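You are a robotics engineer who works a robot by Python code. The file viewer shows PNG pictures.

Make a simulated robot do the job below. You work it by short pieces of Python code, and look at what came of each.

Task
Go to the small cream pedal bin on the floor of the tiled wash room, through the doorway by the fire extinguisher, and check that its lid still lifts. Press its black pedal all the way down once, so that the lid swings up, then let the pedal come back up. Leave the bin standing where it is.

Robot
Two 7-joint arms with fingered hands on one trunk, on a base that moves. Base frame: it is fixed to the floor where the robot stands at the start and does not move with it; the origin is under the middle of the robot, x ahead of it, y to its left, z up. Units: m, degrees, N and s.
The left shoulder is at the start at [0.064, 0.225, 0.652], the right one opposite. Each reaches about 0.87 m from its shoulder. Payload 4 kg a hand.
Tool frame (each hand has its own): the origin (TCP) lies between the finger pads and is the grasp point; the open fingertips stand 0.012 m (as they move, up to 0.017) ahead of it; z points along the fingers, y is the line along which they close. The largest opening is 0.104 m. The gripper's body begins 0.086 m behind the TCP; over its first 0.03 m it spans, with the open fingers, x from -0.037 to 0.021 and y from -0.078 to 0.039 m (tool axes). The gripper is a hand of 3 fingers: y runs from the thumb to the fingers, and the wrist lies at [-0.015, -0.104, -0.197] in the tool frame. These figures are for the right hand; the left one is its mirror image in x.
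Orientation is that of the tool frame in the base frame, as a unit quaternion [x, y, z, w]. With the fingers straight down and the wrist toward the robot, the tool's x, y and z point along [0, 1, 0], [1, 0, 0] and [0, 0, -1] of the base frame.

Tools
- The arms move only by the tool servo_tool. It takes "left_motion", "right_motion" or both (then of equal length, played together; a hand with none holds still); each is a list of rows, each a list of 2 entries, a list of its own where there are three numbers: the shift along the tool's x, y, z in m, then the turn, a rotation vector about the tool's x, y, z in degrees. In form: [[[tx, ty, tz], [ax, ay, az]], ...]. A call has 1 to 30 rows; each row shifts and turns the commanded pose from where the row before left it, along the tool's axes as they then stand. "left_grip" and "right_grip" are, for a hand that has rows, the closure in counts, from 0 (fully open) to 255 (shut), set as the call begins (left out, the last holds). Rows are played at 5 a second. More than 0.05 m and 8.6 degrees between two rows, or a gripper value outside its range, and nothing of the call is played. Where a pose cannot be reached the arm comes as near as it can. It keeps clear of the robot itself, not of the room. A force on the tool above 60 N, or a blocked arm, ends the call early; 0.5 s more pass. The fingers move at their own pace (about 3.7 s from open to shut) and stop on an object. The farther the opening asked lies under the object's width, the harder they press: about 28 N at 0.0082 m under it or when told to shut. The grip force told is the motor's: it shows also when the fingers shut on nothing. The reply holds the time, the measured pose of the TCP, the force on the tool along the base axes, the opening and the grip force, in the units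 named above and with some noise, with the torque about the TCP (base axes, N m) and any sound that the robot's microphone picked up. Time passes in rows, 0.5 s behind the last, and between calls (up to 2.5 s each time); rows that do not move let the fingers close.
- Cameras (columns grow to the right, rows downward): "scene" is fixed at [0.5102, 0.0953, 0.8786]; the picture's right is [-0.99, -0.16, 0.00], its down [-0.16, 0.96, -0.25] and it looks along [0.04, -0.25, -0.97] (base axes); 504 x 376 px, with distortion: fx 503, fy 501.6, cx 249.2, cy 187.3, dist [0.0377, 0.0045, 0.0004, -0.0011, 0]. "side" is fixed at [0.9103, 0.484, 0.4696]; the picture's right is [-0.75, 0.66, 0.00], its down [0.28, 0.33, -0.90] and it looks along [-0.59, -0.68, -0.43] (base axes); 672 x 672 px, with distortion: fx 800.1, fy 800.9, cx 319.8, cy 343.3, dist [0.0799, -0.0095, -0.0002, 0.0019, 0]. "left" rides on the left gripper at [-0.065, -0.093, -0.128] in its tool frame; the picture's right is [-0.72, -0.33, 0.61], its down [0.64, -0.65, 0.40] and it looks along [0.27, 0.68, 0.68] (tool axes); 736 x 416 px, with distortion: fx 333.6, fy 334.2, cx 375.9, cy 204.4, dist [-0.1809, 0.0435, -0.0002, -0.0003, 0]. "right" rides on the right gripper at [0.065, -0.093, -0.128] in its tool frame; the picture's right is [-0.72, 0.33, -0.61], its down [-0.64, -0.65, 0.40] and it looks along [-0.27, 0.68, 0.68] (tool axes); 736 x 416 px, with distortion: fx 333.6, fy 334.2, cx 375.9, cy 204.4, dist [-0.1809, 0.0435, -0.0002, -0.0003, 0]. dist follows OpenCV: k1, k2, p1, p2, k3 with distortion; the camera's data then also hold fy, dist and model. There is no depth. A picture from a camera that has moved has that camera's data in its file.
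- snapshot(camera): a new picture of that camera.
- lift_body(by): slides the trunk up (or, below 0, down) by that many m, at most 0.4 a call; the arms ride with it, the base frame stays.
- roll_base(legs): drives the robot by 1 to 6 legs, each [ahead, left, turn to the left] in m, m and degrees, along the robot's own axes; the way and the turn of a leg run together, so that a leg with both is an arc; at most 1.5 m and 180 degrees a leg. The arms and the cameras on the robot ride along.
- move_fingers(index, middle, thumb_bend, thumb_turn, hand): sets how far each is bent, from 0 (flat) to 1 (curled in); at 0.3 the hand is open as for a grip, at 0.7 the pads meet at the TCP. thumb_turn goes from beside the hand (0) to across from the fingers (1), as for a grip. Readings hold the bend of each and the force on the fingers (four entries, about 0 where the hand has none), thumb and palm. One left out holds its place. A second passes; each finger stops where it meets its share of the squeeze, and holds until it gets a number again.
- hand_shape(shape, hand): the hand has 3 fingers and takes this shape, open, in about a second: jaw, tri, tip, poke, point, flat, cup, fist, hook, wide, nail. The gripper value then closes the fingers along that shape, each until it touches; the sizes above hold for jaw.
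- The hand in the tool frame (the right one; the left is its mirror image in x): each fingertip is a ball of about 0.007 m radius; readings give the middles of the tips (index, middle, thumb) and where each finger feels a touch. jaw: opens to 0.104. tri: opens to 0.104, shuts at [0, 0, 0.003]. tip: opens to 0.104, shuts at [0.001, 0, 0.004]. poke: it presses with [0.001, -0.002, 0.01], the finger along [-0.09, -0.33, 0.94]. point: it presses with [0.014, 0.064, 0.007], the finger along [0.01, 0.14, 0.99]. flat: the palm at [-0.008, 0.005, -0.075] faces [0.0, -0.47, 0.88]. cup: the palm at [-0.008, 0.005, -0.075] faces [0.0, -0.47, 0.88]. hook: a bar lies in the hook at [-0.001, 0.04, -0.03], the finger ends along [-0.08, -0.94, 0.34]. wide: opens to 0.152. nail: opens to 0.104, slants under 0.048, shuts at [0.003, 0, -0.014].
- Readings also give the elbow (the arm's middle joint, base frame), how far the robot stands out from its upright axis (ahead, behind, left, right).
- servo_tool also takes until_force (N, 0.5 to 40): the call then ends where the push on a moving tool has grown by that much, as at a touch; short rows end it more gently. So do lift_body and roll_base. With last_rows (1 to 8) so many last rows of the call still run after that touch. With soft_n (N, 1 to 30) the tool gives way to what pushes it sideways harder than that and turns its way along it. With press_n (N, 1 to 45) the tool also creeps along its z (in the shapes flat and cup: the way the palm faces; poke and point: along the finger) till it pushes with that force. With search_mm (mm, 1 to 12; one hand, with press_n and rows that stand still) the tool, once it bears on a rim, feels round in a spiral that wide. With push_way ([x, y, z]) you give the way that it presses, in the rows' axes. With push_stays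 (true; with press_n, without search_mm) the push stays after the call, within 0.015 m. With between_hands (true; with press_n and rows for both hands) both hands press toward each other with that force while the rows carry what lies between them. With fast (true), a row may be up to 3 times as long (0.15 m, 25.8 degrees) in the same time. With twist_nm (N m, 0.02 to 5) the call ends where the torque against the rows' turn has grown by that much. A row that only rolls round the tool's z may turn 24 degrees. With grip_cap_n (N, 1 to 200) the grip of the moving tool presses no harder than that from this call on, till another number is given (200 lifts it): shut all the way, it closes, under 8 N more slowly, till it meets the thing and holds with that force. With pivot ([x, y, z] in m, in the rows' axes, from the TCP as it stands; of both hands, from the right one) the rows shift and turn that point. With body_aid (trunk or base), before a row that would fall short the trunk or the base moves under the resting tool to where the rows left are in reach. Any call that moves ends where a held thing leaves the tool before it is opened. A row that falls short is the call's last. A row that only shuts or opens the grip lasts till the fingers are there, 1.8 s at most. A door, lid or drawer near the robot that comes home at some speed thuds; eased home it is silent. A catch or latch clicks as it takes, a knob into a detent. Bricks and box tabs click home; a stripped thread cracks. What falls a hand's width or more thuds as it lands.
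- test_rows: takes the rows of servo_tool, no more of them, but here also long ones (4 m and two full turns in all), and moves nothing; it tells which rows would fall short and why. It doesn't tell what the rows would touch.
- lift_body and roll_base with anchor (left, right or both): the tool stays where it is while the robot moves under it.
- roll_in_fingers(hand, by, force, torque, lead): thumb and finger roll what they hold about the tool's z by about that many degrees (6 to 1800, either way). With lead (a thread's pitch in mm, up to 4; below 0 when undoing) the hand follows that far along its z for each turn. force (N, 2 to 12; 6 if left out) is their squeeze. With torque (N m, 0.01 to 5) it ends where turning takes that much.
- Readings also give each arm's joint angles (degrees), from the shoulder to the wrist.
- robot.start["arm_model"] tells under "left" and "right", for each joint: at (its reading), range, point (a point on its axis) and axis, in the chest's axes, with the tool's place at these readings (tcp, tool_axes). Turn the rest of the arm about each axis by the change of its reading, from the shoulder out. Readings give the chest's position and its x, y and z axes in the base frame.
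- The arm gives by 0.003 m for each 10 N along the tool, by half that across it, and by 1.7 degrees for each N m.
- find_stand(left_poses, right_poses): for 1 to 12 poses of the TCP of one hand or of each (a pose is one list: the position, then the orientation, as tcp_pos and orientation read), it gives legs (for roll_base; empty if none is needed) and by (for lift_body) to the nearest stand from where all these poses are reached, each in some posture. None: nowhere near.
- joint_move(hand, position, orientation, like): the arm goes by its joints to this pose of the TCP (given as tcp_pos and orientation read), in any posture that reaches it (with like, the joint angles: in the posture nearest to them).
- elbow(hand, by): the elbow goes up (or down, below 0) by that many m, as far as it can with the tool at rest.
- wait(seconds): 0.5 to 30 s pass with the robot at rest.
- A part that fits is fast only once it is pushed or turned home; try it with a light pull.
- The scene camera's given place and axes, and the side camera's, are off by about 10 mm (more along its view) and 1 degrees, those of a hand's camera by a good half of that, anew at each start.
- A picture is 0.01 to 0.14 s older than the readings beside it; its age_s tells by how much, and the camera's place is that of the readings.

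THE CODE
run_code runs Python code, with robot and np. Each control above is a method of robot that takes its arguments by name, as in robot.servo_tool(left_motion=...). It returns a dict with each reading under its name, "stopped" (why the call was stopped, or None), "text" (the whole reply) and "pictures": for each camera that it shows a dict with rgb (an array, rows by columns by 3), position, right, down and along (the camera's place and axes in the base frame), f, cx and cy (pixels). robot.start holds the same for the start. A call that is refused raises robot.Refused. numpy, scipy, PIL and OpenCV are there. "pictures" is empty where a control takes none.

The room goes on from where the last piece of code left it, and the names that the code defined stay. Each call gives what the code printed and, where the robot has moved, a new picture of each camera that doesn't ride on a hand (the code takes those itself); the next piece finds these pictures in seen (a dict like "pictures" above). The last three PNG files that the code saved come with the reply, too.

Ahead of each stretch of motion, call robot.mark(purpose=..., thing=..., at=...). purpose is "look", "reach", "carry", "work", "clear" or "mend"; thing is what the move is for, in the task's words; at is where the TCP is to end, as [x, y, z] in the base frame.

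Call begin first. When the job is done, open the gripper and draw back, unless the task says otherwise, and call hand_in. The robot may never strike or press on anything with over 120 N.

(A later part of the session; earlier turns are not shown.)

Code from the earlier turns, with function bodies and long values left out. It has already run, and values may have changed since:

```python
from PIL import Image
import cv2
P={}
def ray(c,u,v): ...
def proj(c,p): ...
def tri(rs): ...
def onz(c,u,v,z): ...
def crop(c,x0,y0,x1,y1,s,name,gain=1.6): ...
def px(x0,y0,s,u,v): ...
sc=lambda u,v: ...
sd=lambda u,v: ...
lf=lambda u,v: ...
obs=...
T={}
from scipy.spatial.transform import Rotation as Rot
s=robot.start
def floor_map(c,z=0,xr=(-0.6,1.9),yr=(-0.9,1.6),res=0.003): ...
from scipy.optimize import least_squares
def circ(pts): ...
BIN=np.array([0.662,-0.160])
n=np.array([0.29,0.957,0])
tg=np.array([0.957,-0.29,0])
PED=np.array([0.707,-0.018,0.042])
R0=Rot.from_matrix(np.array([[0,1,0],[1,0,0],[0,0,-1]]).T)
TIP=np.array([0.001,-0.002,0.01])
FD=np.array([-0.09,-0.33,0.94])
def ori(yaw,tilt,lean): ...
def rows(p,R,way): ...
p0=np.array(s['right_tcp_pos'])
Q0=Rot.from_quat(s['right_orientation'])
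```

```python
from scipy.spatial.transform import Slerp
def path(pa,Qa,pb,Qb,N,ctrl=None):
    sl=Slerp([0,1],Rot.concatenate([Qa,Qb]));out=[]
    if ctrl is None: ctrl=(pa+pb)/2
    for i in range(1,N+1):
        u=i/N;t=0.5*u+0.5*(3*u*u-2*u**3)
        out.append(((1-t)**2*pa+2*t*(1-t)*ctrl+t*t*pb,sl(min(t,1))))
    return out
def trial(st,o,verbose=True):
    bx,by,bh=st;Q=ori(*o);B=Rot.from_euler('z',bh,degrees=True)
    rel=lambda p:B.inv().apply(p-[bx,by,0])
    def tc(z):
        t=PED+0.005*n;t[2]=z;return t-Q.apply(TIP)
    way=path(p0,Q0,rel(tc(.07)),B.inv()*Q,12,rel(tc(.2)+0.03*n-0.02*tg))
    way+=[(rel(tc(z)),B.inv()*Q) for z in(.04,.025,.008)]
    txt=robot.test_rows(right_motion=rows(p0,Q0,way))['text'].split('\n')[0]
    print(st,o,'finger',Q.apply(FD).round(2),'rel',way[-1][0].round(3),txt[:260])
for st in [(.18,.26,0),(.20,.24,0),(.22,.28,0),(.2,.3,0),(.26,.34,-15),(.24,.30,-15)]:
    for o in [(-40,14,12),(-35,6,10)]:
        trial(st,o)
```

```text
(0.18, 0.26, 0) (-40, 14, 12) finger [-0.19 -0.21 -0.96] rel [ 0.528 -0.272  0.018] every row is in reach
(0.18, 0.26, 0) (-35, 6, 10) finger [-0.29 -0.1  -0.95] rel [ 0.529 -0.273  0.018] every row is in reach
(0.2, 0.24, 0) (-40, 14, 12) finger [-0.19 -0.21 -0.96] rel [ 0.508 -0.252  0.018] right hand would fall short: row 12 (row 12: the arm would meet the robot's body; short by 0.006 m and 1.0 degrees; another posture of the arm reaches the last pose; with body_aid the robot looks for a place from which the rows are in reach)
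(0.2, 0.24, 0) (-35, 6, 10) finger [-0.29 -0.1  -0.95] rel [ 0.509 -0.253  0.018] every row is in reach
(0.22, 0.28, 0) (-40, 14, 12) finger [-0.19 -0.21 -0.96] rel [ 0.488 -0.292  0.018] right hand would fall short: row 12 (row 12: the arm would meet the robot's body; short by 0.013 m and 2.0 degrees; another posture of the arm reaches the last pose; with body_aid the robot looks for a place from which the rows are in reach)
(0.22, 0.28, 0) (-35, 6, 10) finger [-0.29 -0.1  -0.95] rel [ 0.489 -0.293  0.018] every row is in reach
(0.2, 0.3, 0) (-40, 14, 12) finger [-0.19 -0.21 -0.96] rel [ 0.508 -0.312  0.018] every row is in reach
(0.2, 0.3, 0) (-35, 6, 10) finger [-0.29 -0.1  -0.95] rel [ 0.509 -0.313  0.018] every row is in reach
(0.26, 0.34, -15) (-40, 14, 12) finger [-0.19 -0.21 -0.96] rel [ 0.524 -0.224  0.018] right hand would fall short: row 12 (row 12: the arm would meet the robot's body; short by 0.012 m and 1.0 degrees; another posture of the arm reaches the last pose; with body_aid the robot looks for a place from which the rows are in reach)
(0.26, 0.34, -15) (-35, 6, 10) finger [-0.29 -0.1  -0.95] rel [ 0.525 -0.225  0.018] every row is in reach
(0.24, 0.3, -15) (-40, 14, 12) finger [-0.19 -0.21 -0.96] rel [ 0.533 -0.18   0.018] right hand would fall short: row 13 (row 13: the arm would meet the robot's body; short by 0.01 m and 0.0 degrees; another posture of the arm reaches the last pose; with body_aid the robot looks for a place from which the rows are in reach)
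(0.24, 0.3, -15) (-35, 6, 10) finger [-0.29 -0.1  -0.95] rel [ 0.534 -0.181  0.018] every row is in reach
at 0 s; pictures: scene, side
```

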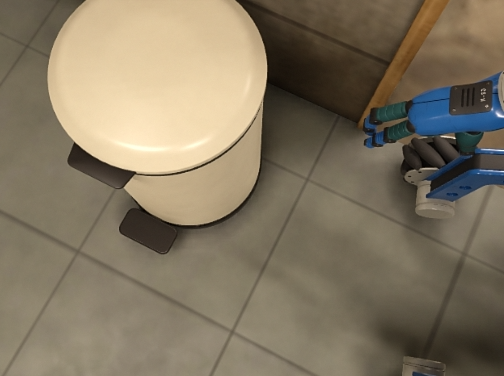

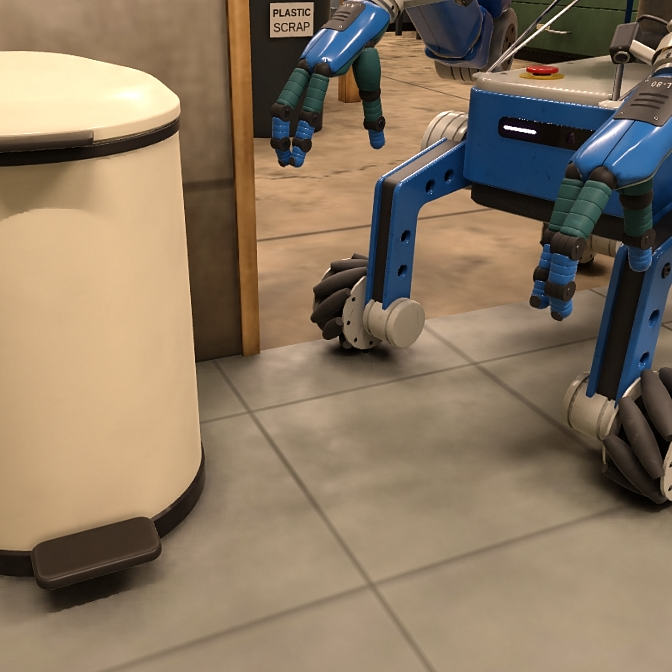

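```python
for st in [(.19,.29,0),(.17,.31,0),(.21,.27,0)]:
    for o in [(-35,10,12),(-28,12,14)]:
        trial(st,o)
HP=np.array([[x,y,z] for x in(-.028,.023) for y in(-.055,0,.041) for z in(-.129,-.08,-.04)]+[[-.022,.02,-.014],[-.022,0,-.014]])
def clear(p,Q):
    w=p+Q.apply(HP);d=np.linalg.norm(w[:,:2]-BIN,axis=1)-0.123
    wr=p+Q.apply([-.015,-.104,-.197])
    return d.min().round(3),HP[d.argmin()],(np.linalg.norm(wr[:2]-BIN)-.123).round(3)
for o in [(-35,10,12),(-28,12,14)]:
    Q=ori(*o);print(o,clear(PED+.005*n-Q.apply(TIP),Q))
```

```text
(0.19, 0.29, 0) (-35, 10, 12) finger [-0.24 -0.18 -0.95] rel [ 0.519 -0.302  0.018] every row is in reach
(0.19, 0.29, 0) (-28, 12, 14) finger [-0.22 -0.25 -0.94] rel [ 0.519 -0.302  0.018] every row is in reach
(0.17, 0.31, 0) (-35, 10, 12) finger [-0.24 -0.18 -0.95] rel [ 0.539 -0.322  0.018] every row is in reach
(0.17, 0.31, 0) (-28, 12, 14) finger [-0.22 -0.25 -0.94] rel [ 0.539 -0.322  0.018] every row is in reach
(0.21, 0.27, 0) (-35, 10, 12) finger [-0.24 -0.18 -0.95] rel [ 0.499 -0.282  0.018] right hand would fall short: row 13 (row 13: the arm would meet the robot's body; short by 0.01 m and 0.0 degrees; another posture of the arm reaches the last pose; with body_aid the robot looks for a place from which the rows are in reach)
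(0.21, 0.27, 0) (-28, 12, 14) finger [-0.22 -0.25 -0.94] rel [ 0.499 -0.282  0.018] right hand would fall short: row 13 (row 13: the arm would meet the robot's body; short by 0.027 m and 0.0 degrees; another posture of the arm reaches the last pose; with body_aid the robot looks for a place from which the rows are in reach)
(-35, 10, 12) (np.float64(0.008), array([-0.028,  0.041, -0.04 ]), np.float64(0.133))
(-28, 12, 14) (np.float64(0.013), array([-0.022,  0.02 , -0.014]), np.float64(0.13))
at 0 s; pictures: scene, side
```

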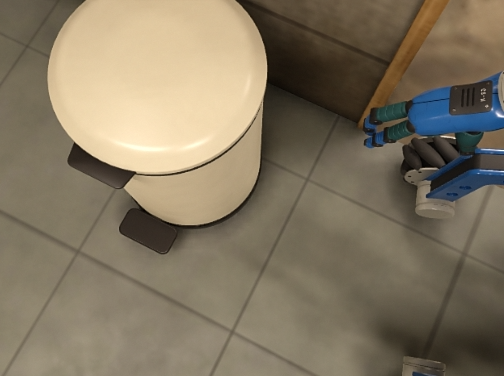

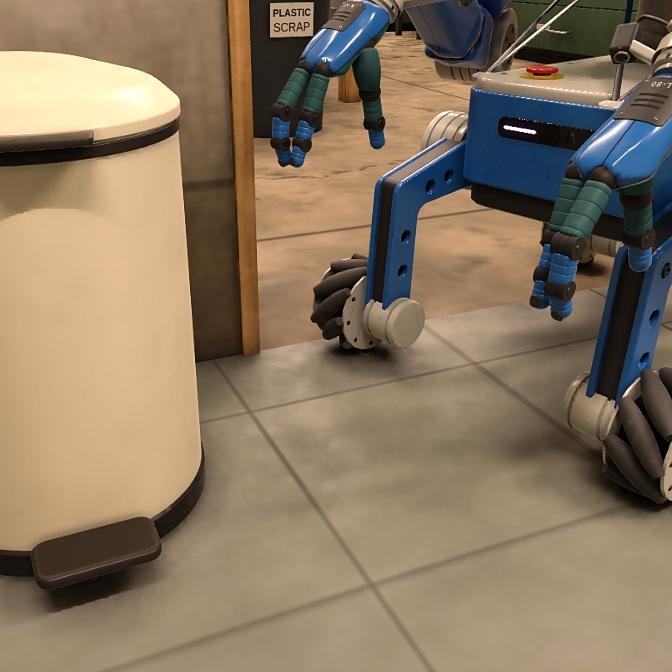

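```python
def show(r):
    print('stopped',r['stopped'])
    print('\n'.join(l for l in r['text'].split('\n') if not l.startswith('left_')))
robot.mark(purpose='reach',thing='black pedal of the cream pedal bin',at=[0.526,0.157,0.283])
r=robot.roll_base(legs=[[0.18,0.30,0]]);show(r)
P1={c:robot.snapshot(camera=c)['pictures'][c] for c in ['scene','side','left','right']}
for c in P1: print(c,P1[c]['position'],proj(P1[c],PED))
Image.fromarray(P1['left']['rgb']).save('l.png')
Image.fromarray(P1['right']['rgb']).save('r.png')
```

```text
stopped None
time_s: 2.5
right_tcp_pos: [0.5242, 0.157, 0.2831]
right_orientation: [0.708, 0.706, 0.0, -0.001]
right_ft_force: [0.0, 0.0, 0.0]
right_wrist_torque: [-0.02, 0.02, 0.01]
right_gripper_width: 0.1037
right_finger_force: 0.2
right_shape: jaw
right_bend: [0.3, 0.3, 0.3, 0.97]
right_finger forces: [0.1, 0.1, 0.0, 0.0, 0.1, 0.0]
right_fingertips: [[0.0062, 0.0579, 0.0034], [-0.0106, 0.059, 0.0038], [-0.0002, -0.0588, 0.0021]]
right_joint angles: [-21.6, 11.5, -26.3, 143.6, -11.9, -85.0, 20.2]
right_elbow: [0.1513, 0.0272, 0.3485]
trunk travel left (down, up): [-0.066, 0.874]
robot x, y, heading: [0.1798, 0.2966, -0.0]
stands out: [0.471, 0.347, 0.358, 0.337]
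chest position: [0.1807, 0.2978, 0.6499]
chest axes: [[1.0, -0.0031, -0.0007], [0.0031, 1.0, -0.0004], [0.0007, 0.0004, 1.0]]
scene [0.5102 0.0953 0.8786] [144.32135402 228.41364182]
side [0.9103 0.484  0.4696] [100.29655297 546.51630136]
left [0.4823 0.4287 0.382 ] [ 947.91312861 -168.3689301 ]
right [0.4317 0.2214 0.4108] [399.39708032 284.47000683]
at 3 s; pictures: scene, side, l.png, r.png
```

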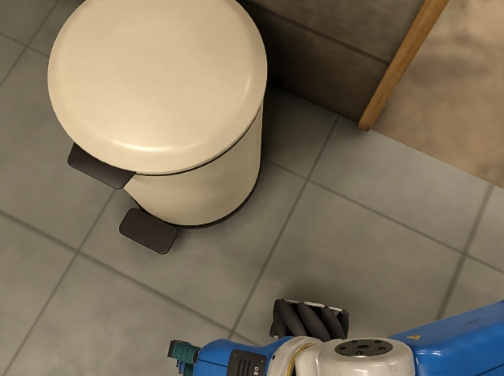

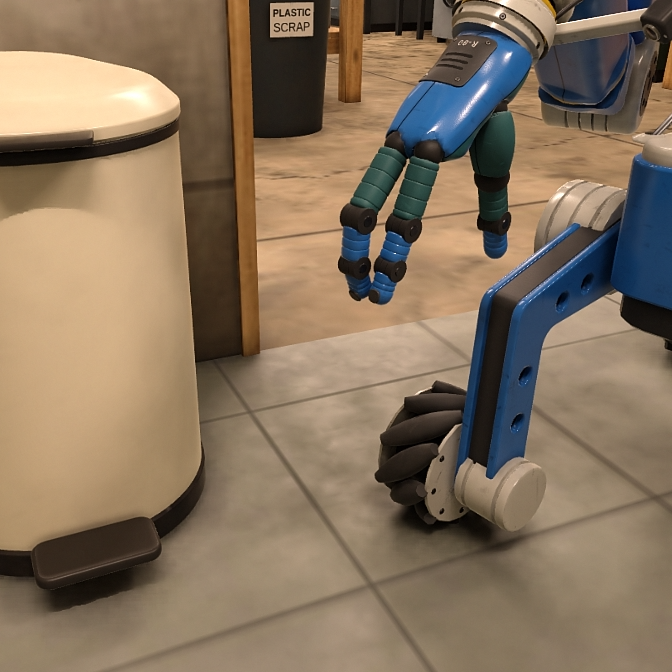

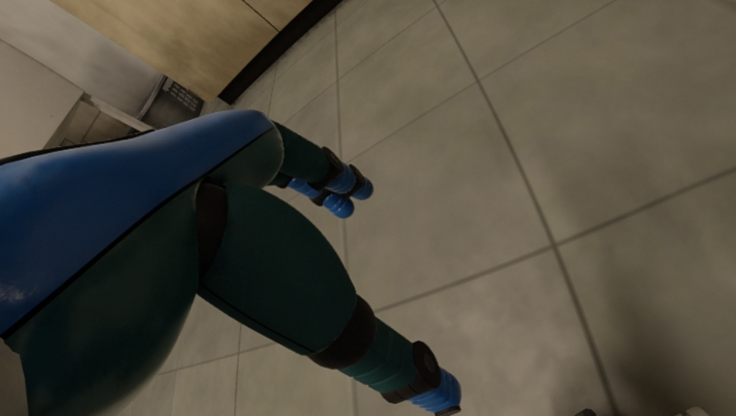

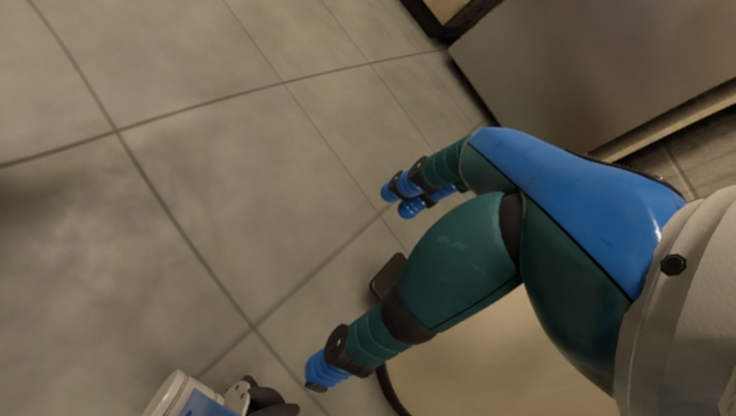

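```python
Q=ori(-35,11,13)
def tc(z,out=0.006):
    t=PED+out*n;t[2]=z;return t-Q.apply(TIP)
hover=tc(0.066,0.010)
robot.mark(purpose='reach',thing='black pedal of the cream pedal bin',at=hover.round(3).tolist())
r=robot.hand_shape(shape='poke',hand='right');show(r)
def pose(r): return np.array(r['right_tcp_pos']),Rot.from_quat(r['right_orientation'])
pS,QS=pose(r)
way=path(pS,QS,hover,Q,12,tc(.2)+0.05*n-0.01*tg)
print([clear(*w)[0] for w in way])
print(robot.test_rows(right_motion=rows(pS,QS,way+[(tc(z),Q) for z in(.04,.025,.008)]))['text'])
```

```text
stopped None
time_s: 4.1
right_tcp_pos: [0.5241, 0.1569, 0.2832]
right_orientation: [0.708, 0.706, 0.0, -0.001]
right_ft_force: [0.3, -0.3, 0.2]
right_wrist_torque: [-0.01, 0.01, 0.02]
right_gripper_width: 0.0
right_finger_force: 0.1
right_shape: poke
right_bend: [0.68, 0.9, 1.0, 0.94]
right_finger forces: [0.1, 0.1, 0.0, 0.1, 0.0, 0.0]
right_fingertips: [[0.0011, 0.0056, 0.0042], [-0.0084, -0.0025, -0.0428], [0.012, 0.0007, -0.0379]]
right_joint angles: [-21.6, 11.5, -26.3, 143.6, -11.9, -85.0, 20.2]
right_elbow: [0.1513, 0.0272, 0.3485]
trunk travel left (down, up): [-0.066, 0.874]
robot x, y, heading: [0.1797, 0.2965, -0.0]
stands out: [0.471, 0.347, 0.358, 0.338]
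chest position: [0.1806, 0.2976, 0.6499]
chest axes: [[1.0, -0.0032, -0.0007], [0.0032, 1.0, -0.0002], [0.0007, 0.0002, 1.0]]
[np.float64(0.164), np.float64(0.143), np.float64(0.121), np.float64(0.1), np.float64(0.081), np.float64(0.065), np.float64(0.052), np.float64(0.042), np.float64(0.033), np.float64(0.025), np.float64(0.019), np.float64(0.014)]
every row is in reach
right fingertips at the last pose, as now bent (base frame): [[0.715, -0.015, 0.015], [0.698, -0.003, 0.059], [0.713, 0.009, 0.051]]
at 4 s; pictures: scene, side
```

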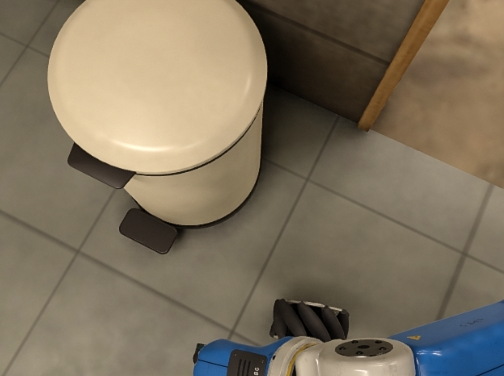

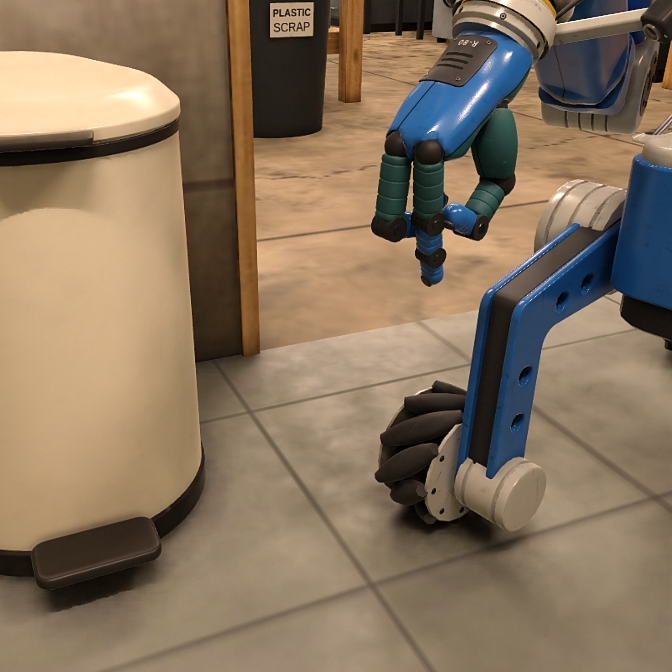

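```python
TC=np.array([0.0011,0.0056,0.0042])
def tc(z,out=0.008):
    t=PED+out*n;t[2]=z+0.007;return t-Q.apply(TC)
hover=tc(0.064,0.009)
way=path(pS,QS,hover,Q,12,tc(.2)+0.05*n-0.01*tg)
rw=rows(pS,QS,way);print(max(np.linalg.norm(a) for a,b in rw),max(np.linalg.norm(b) for a,b in rw),clear(hover,Q))
robot.mark(purpose='reach',thing='black pedal of the cream pedal bin',at=hover.round(3).tolist())
r=robot.servo_tool(right_motion=rw);show(r)
def look(r):
    D={c:robot.snapshot(camera=c)['pictures'][c] for c in ['scene','side','right']}
    p,R=pose(r);t=p+R.apply(r['right_fingertips'][0])
    print('tip centre',t.round(4),{c:proj(D[c],t).round(1) for c in D})
    crop(D['scene'],80,160,240,300,6,'a.png');crop(D['side'],0,360,280,630,4,'b.png',1.3);crop(D['right'],200,60,600,400,3,'c.png')
    return D
P2=look(r)
```

```text
0.03555411540686789 4.014964995421099 (np.float64(0.012), array([-0.028,  0.041, -0.04 ]), np.float64(0.145))
stopped None
time_s: 7.1
right_tcp_pos: [0.7046, -0.0068, 0.0735]
right_orientation: [0.87, 0.463, -0.035, 0.164]
right_ft_force: [0.4, -1.8, 0.4]
right_wrist_torque: [-0.01, -0.01, 0.02]
right_gripper_width: 0.0
right_finger_force: 0.2
right_shape: poke
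right_bend: [0.71, 0.93, 1.0, 1.0]
right_finger forces: [0.0, 0.0, 0.1, 0.1, 0.0, 0.0]
right_fingertips: [[0.0028, 0.0005, 0.0026], [-0.0087, -0.0037, -0.0471], [0.0058, -0.0028, -0.0409]]
right_joint angles: [3.4, 11.5, -18.4, 77.2, -42.1, -59.2, 67.7]
right_elbow: [0.2985, 0.019, 0.3339]
right joints allow a turn about the tool's z of: [0.0, -180.0]
trunk travel left (down, up): [-0.066, 0.874]
robot x, y, heading: [0.1797, 0.2966, -0.0]
stands out: [0.562, 0.347, 0.358, 0.347]
chest position: [0.1809, 0.2975, 0.6497]
chest axes: [[1.0, -0.0032, -0.0013], [0.0032, 1.0, 0.0], [0.0013, 0.0, 1.0]]
tip centre [ 0.7068 -0.0057  0.0706] {'scene': array([139.2, 232.9]), 'side': array([103.9, 525. ]), 'right': array([364.7, 267.8])}
at 7 s; pictures: scene, side, a.png, b.png, c.png
```

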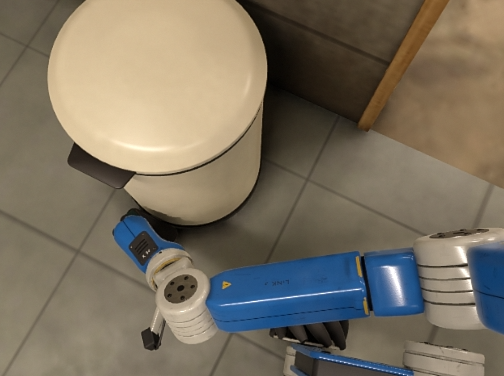

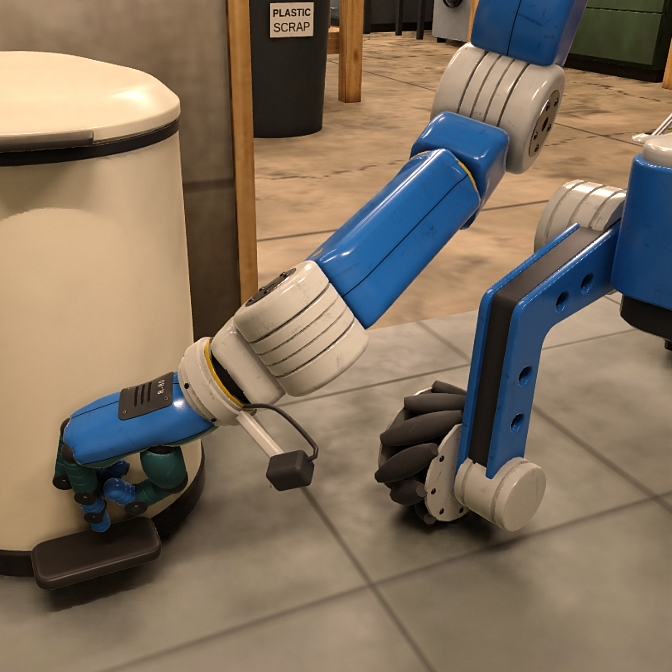

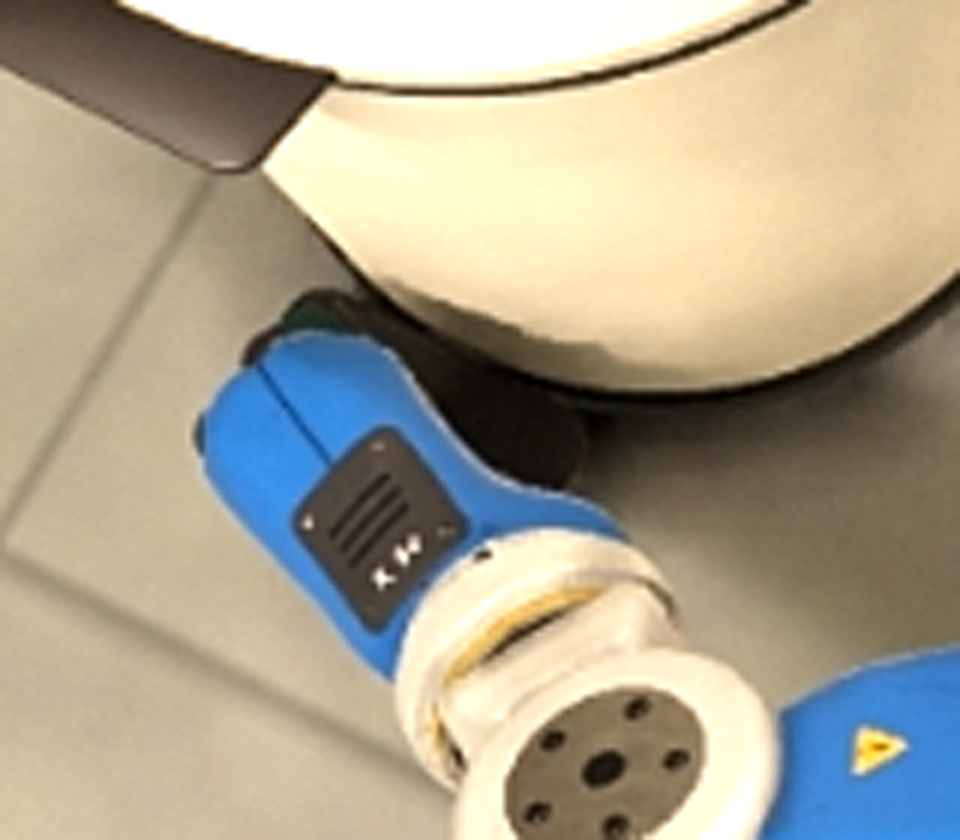

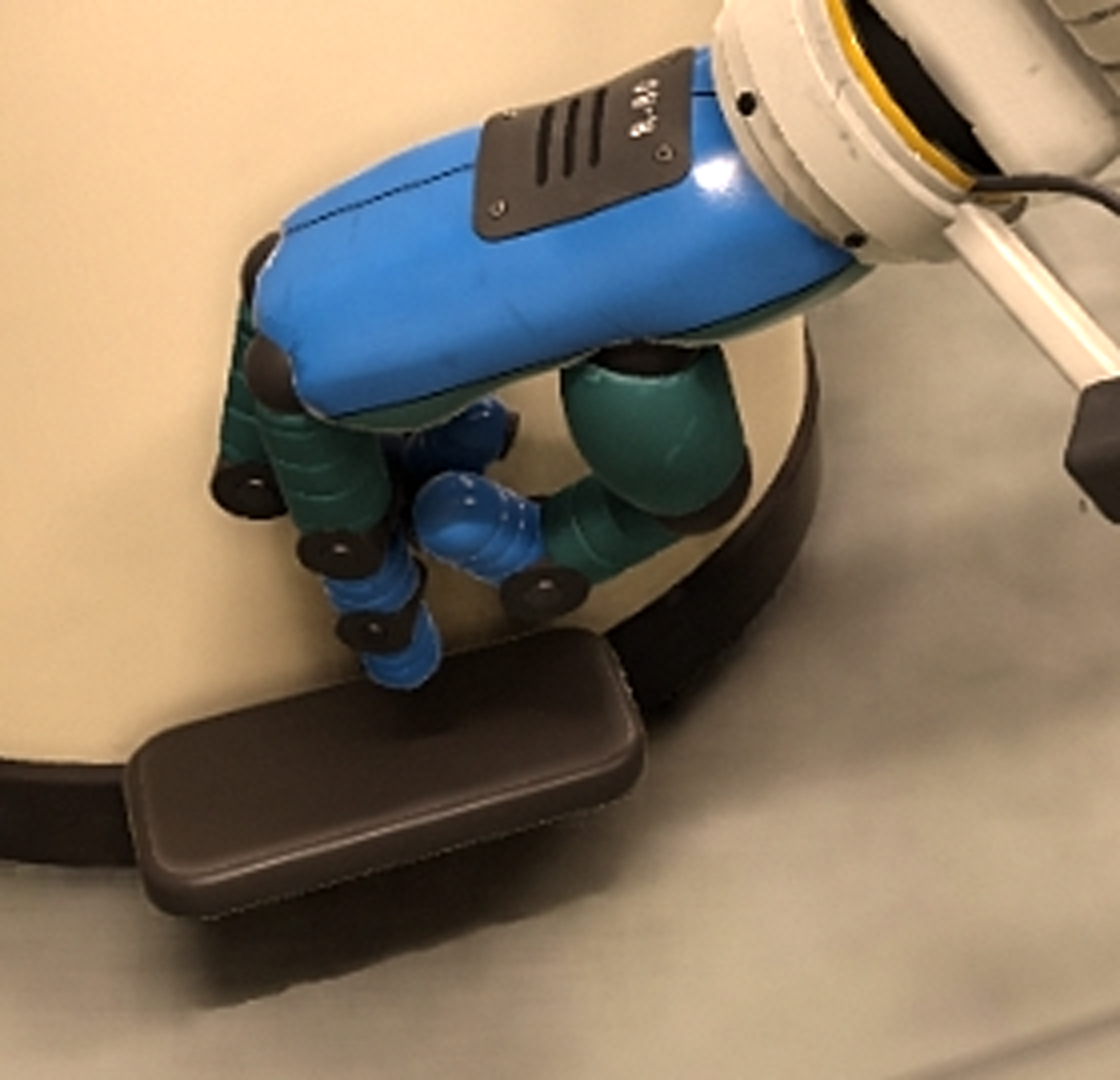

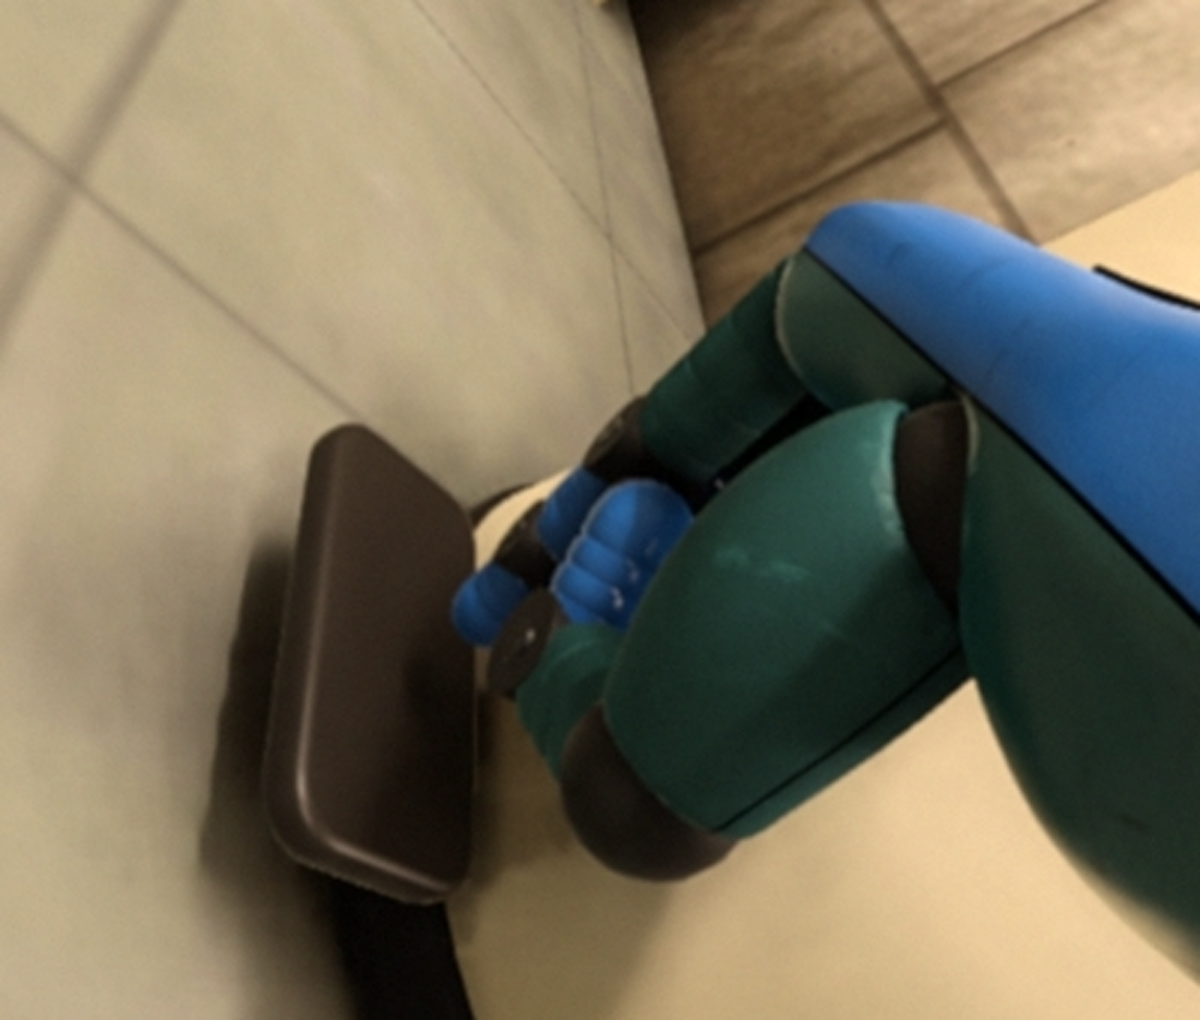

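```python
rc=lambda u,v:np.array(px(200,60,3,u,v))+[4.7,3.0]
so=np.array([3.4,2.5])
C={}
for k,uv in {'far_out':(345,428),'far_in':(470,520),'near_out':(312,830),'near_in':(458,882)}.items():
    C[k],e=tri([ray(P2['right'],*rc(*uv)),ray(P['side'],*(np.array(obs[k]['side'])+so))]);print(k,C[k].round(4),e)
M=np.mean(list(C.values()),0);p,R=pose(r);t=p+R.apply(r['right_fingertips'][0])
print(M.round(4),'tip out',(t-M)@n,'along',(t-M)@tg,'up',t[2]-.007-M[2])
```

```text
far_out [ 0.757  -0.0077  0.0442] [0.0009, 0.0009]
far_in [ 0.7451 -0.0456  0.0456] [0.0016, 0.0016]
near_out [0.6753 0.0211 0.0484] [0.002, 0.002]
near_in [ 0.6658 -0.0105  0.0515] [0.001, 0.001]
[ 0.7108 -0.0107  0.0474] tip out 0.003647224911427413 along -0.005269072440493569 up 0.016142984682442567
at 7 s; pictures: none, as the robot has not moved
```

```python
def down(R,steps): return [[R.inv().apply(d).tolist(),[0,0,0]] for d in steps]
steps=[[0.001,0,-.005]]*3+[[0,0,-.003]]*5+[[0,0,-.002]]*10
robot.mark(purpose='work',thing='black pedal of the cream pedal bin',at=(p+np.sum(steps,0)).round(3).tolist())
r=robot.servo_tool(right_motion=down(Q,steps),until_force=22);show(r)
P3=look(r)
```

```text
stopped None
time_s: 11.2
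right_tcp_pos: [0.7085, -0.0062, 0.0271]
right_orientation: [0.869, 0.464, -0.033, 0.167]
right_ft_force: [-1.5, 1.7, 8.3]
right_wrist_torque: [0.01, -0.04, -0.02]
right_gripper_width: 0.0
right_finger_force: 0.0
right_shape: poke
right_bend: [0.7, 0.93, 1.0, 1.0]
right_finger forces: [8.6, 0.0, 0.1, 0.0, 0.0, 0.0]
right_fingertips: [[0.0025, 0.0022, 0.0034], [-0.0087, -0.0037, -0.0471], [0.0058, -0.0028, -0.0409]]
right_touch: [[0.0051, 0.0047, 0.0113], -, -]
right_joint angles: [8.0, 11.9, -22.6, 63.4, -45.3, -54.7, 79.1]
right_elbow: [0.3239, 0.0207, 0.3402]
right joints allow a turn about the tool's z of: [0.0, -80.0]
trunk travel left (down, up): [-0.066, 0.874]
robot x, y, heading: [0.1797, 0.2966, -0.0]
stands out: [0.565, 0.347, 0.358, 0.348]
chest position: [0.1803, 0.2979, 0.65]
chest axes: [[1.0, -0.0032, -0.0002], [0.0032, 1.0, -0.0008], [0.0002, 0.0008, 1.0]]
heard: click
tip centre [ 0.712  -0.0064  0.0239] {'scene': array([142.1, 236.3]), 'side': array([103.8, 574.7]), 'right': array([363.9, 263.2])}
at 11 s; pictures: scene, side, a.png, b.png, c.png
```

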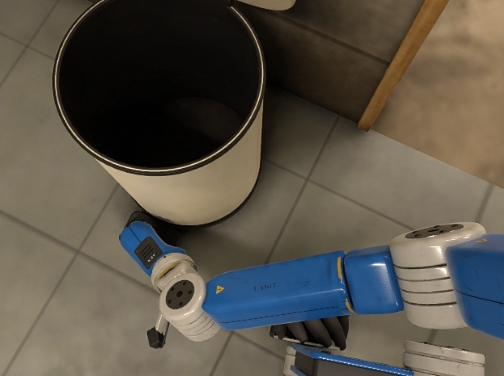

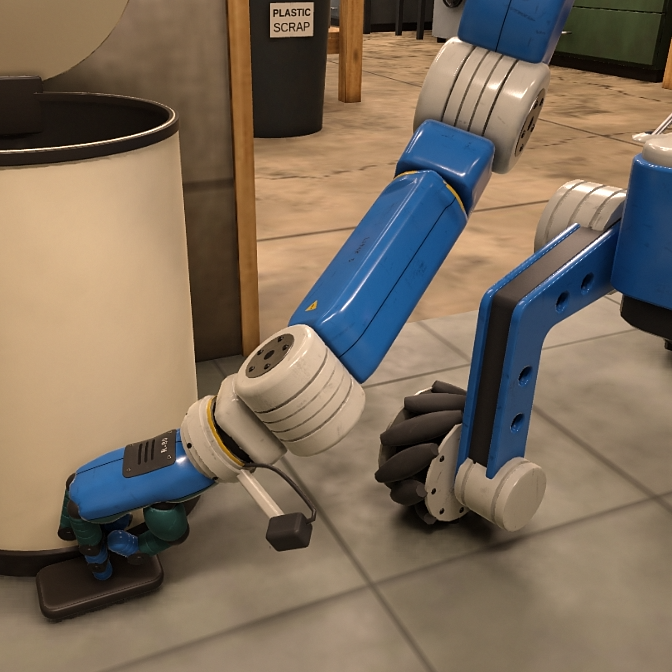

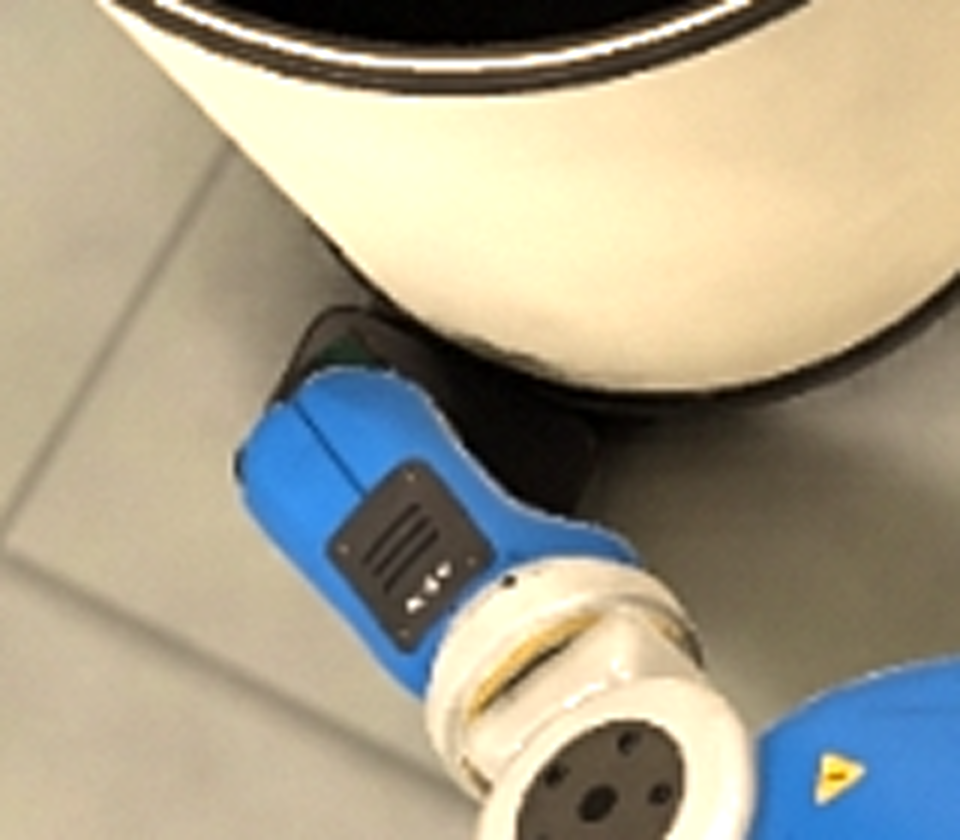

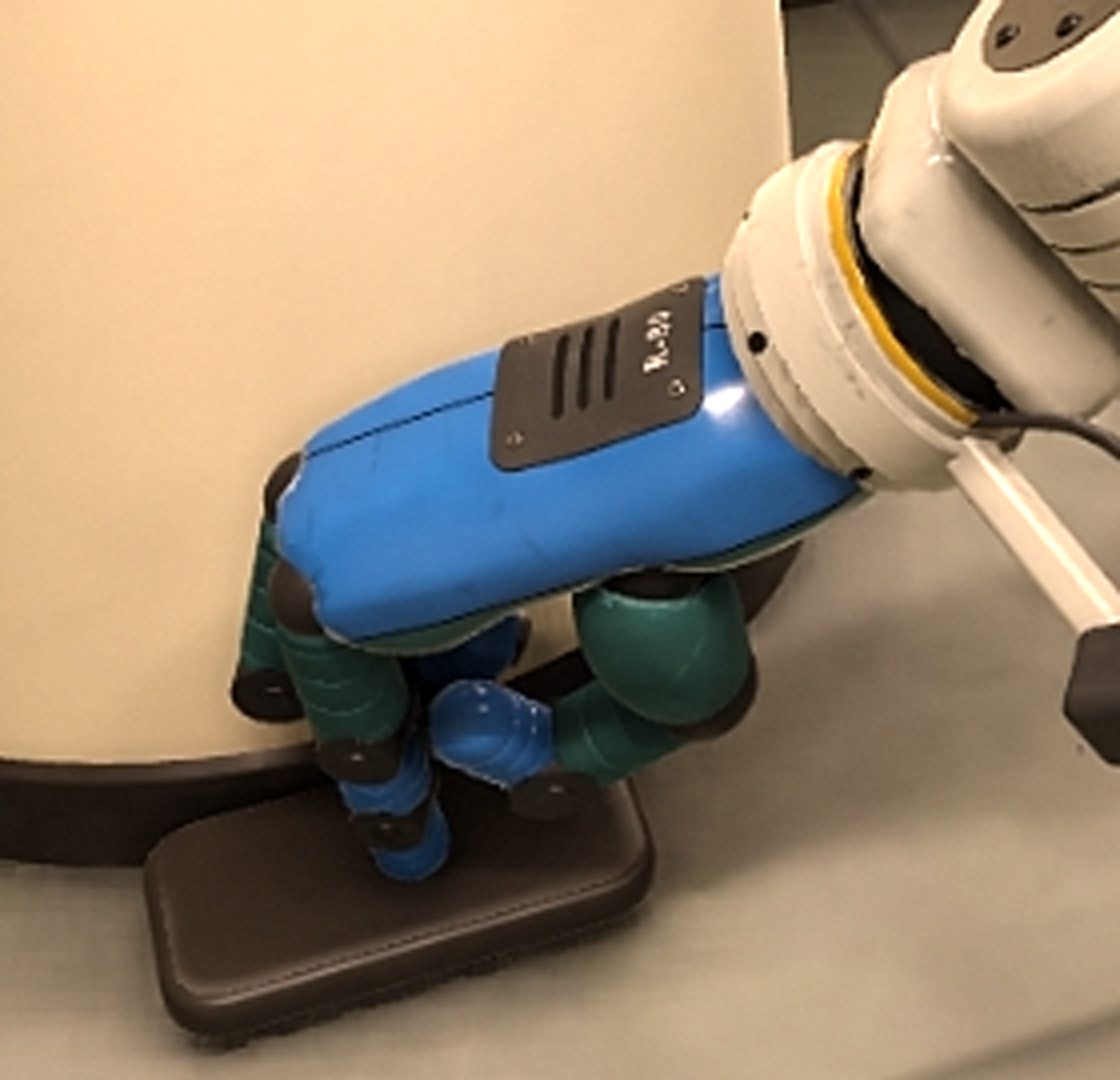

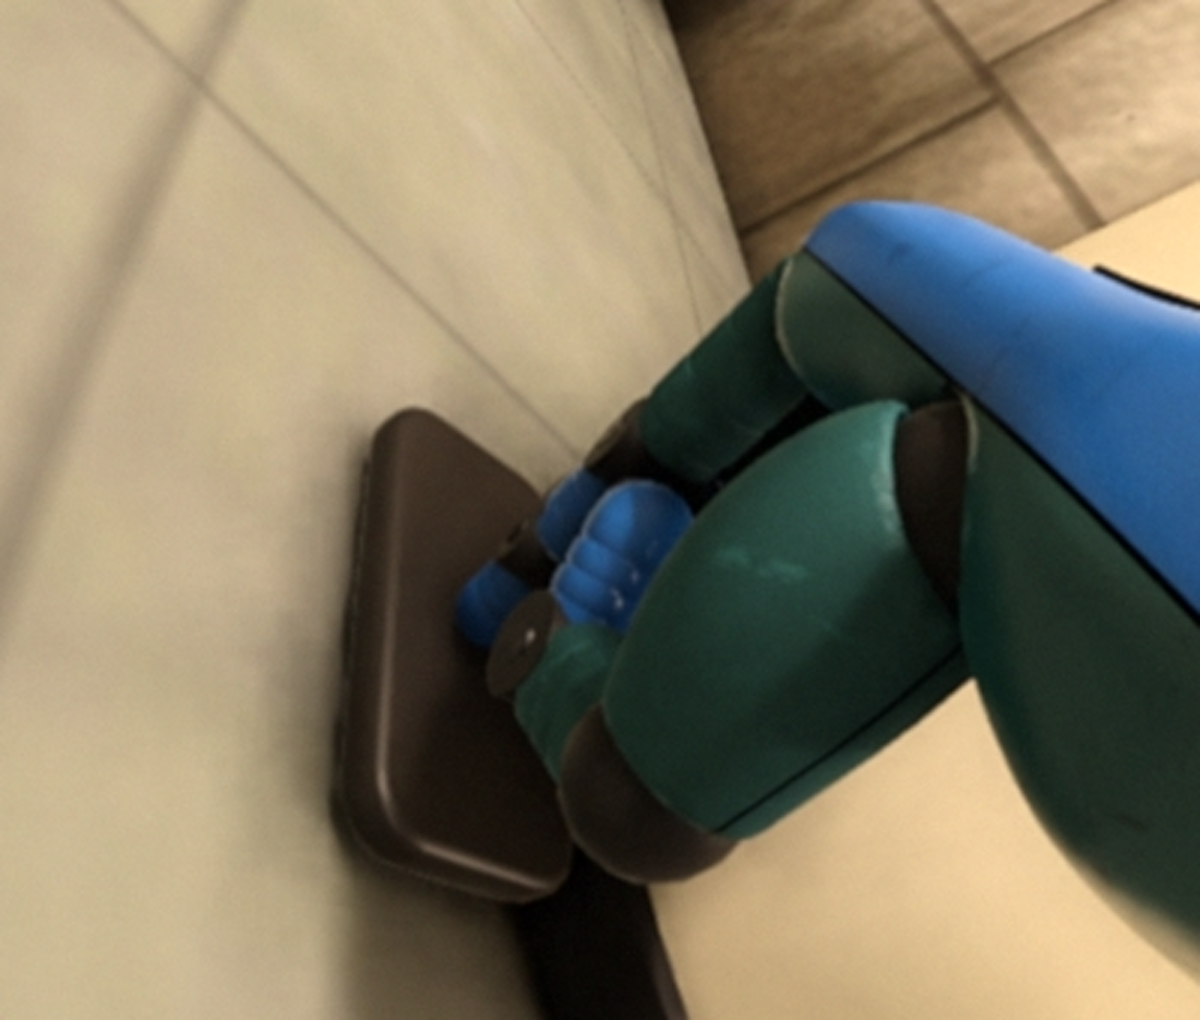

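```python
p,R=pose(r)
steps=[[0,0,-.00125]]*4
robot.mark(purpose='work',thing='black pedal of the cream pedal bin',at=(p+np.sum(steps,0)).round(3).tolist())
r=robot.servo_tool(right_motion=down(Q,steps),until_force=8);show(r)
P4=look(r)
```

```text
stopped stopped in row 4 (right hand): the force on the tool changed by as much as was asked; the commanded pose now lies on the row's line, as far along as the tool got
time_s: 12.6
right_tcp_pos: [0.7064, -0.0065, 0.0268]
right_orientation: [0.87, 0.463, -0.032, 0.169]
right_ft_force: [1.7, 0.3, 3.3]
right_wrist_torque: [-0.03, -0.08, 0.0]
right_gripper_width: 0.0
right_finger_force: 0.1
right_shape: poke
right_bend: [0.71, 0.93, 1.0, 1.0]
right_finger forces: [3.6, 0.0, 0.1, 0.0, 0.0, 0.0]
right_fingertips: [[0.0025, 0.0022, 0.0034], [-0.0087, -0.0037, -0.0471], [0.0058, -0.0028, -0.0409]]
right_touch: [[0.0049, 0.0053, 0.0109], -, -]
right_joint angles: [7.9, 11.8, -22.6, 63.5, -45.9, -54.7, 79.5]
right_elbow: [0.3239, 0.0207, 0.3402]
right joints allow a turn about the tool's z of: [0.0, -80.0]
trunk travel left (down, up): [-0.066, 0.874]
robot x, y, heading: [0.1797, 0.2966, -0.0]
stands out: [0.564, 0.347, 0.358, 0.348]
chest position: [0.1806, 0.2977, 0.6499]
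chest axes: [[1.0, -0.0031, -0.0007], [0.0031, 1.0, -0.0004], [0.0007, 0.0004, 1.0]]
stopped in row 4 (right hand): the force on the tool changed by as much as was asked; the commanded pose now lies on the row's line, as far along as the tool got
tip centre [ 0.71   -0.0067  0.0237] {'scene': array([143.4, 236.4]), 'side': array([106. , 573.6]), 'right': array([363.3, 270.1])}
at 13 s; pictures: scene, side, a.png, b.png, c.png
```

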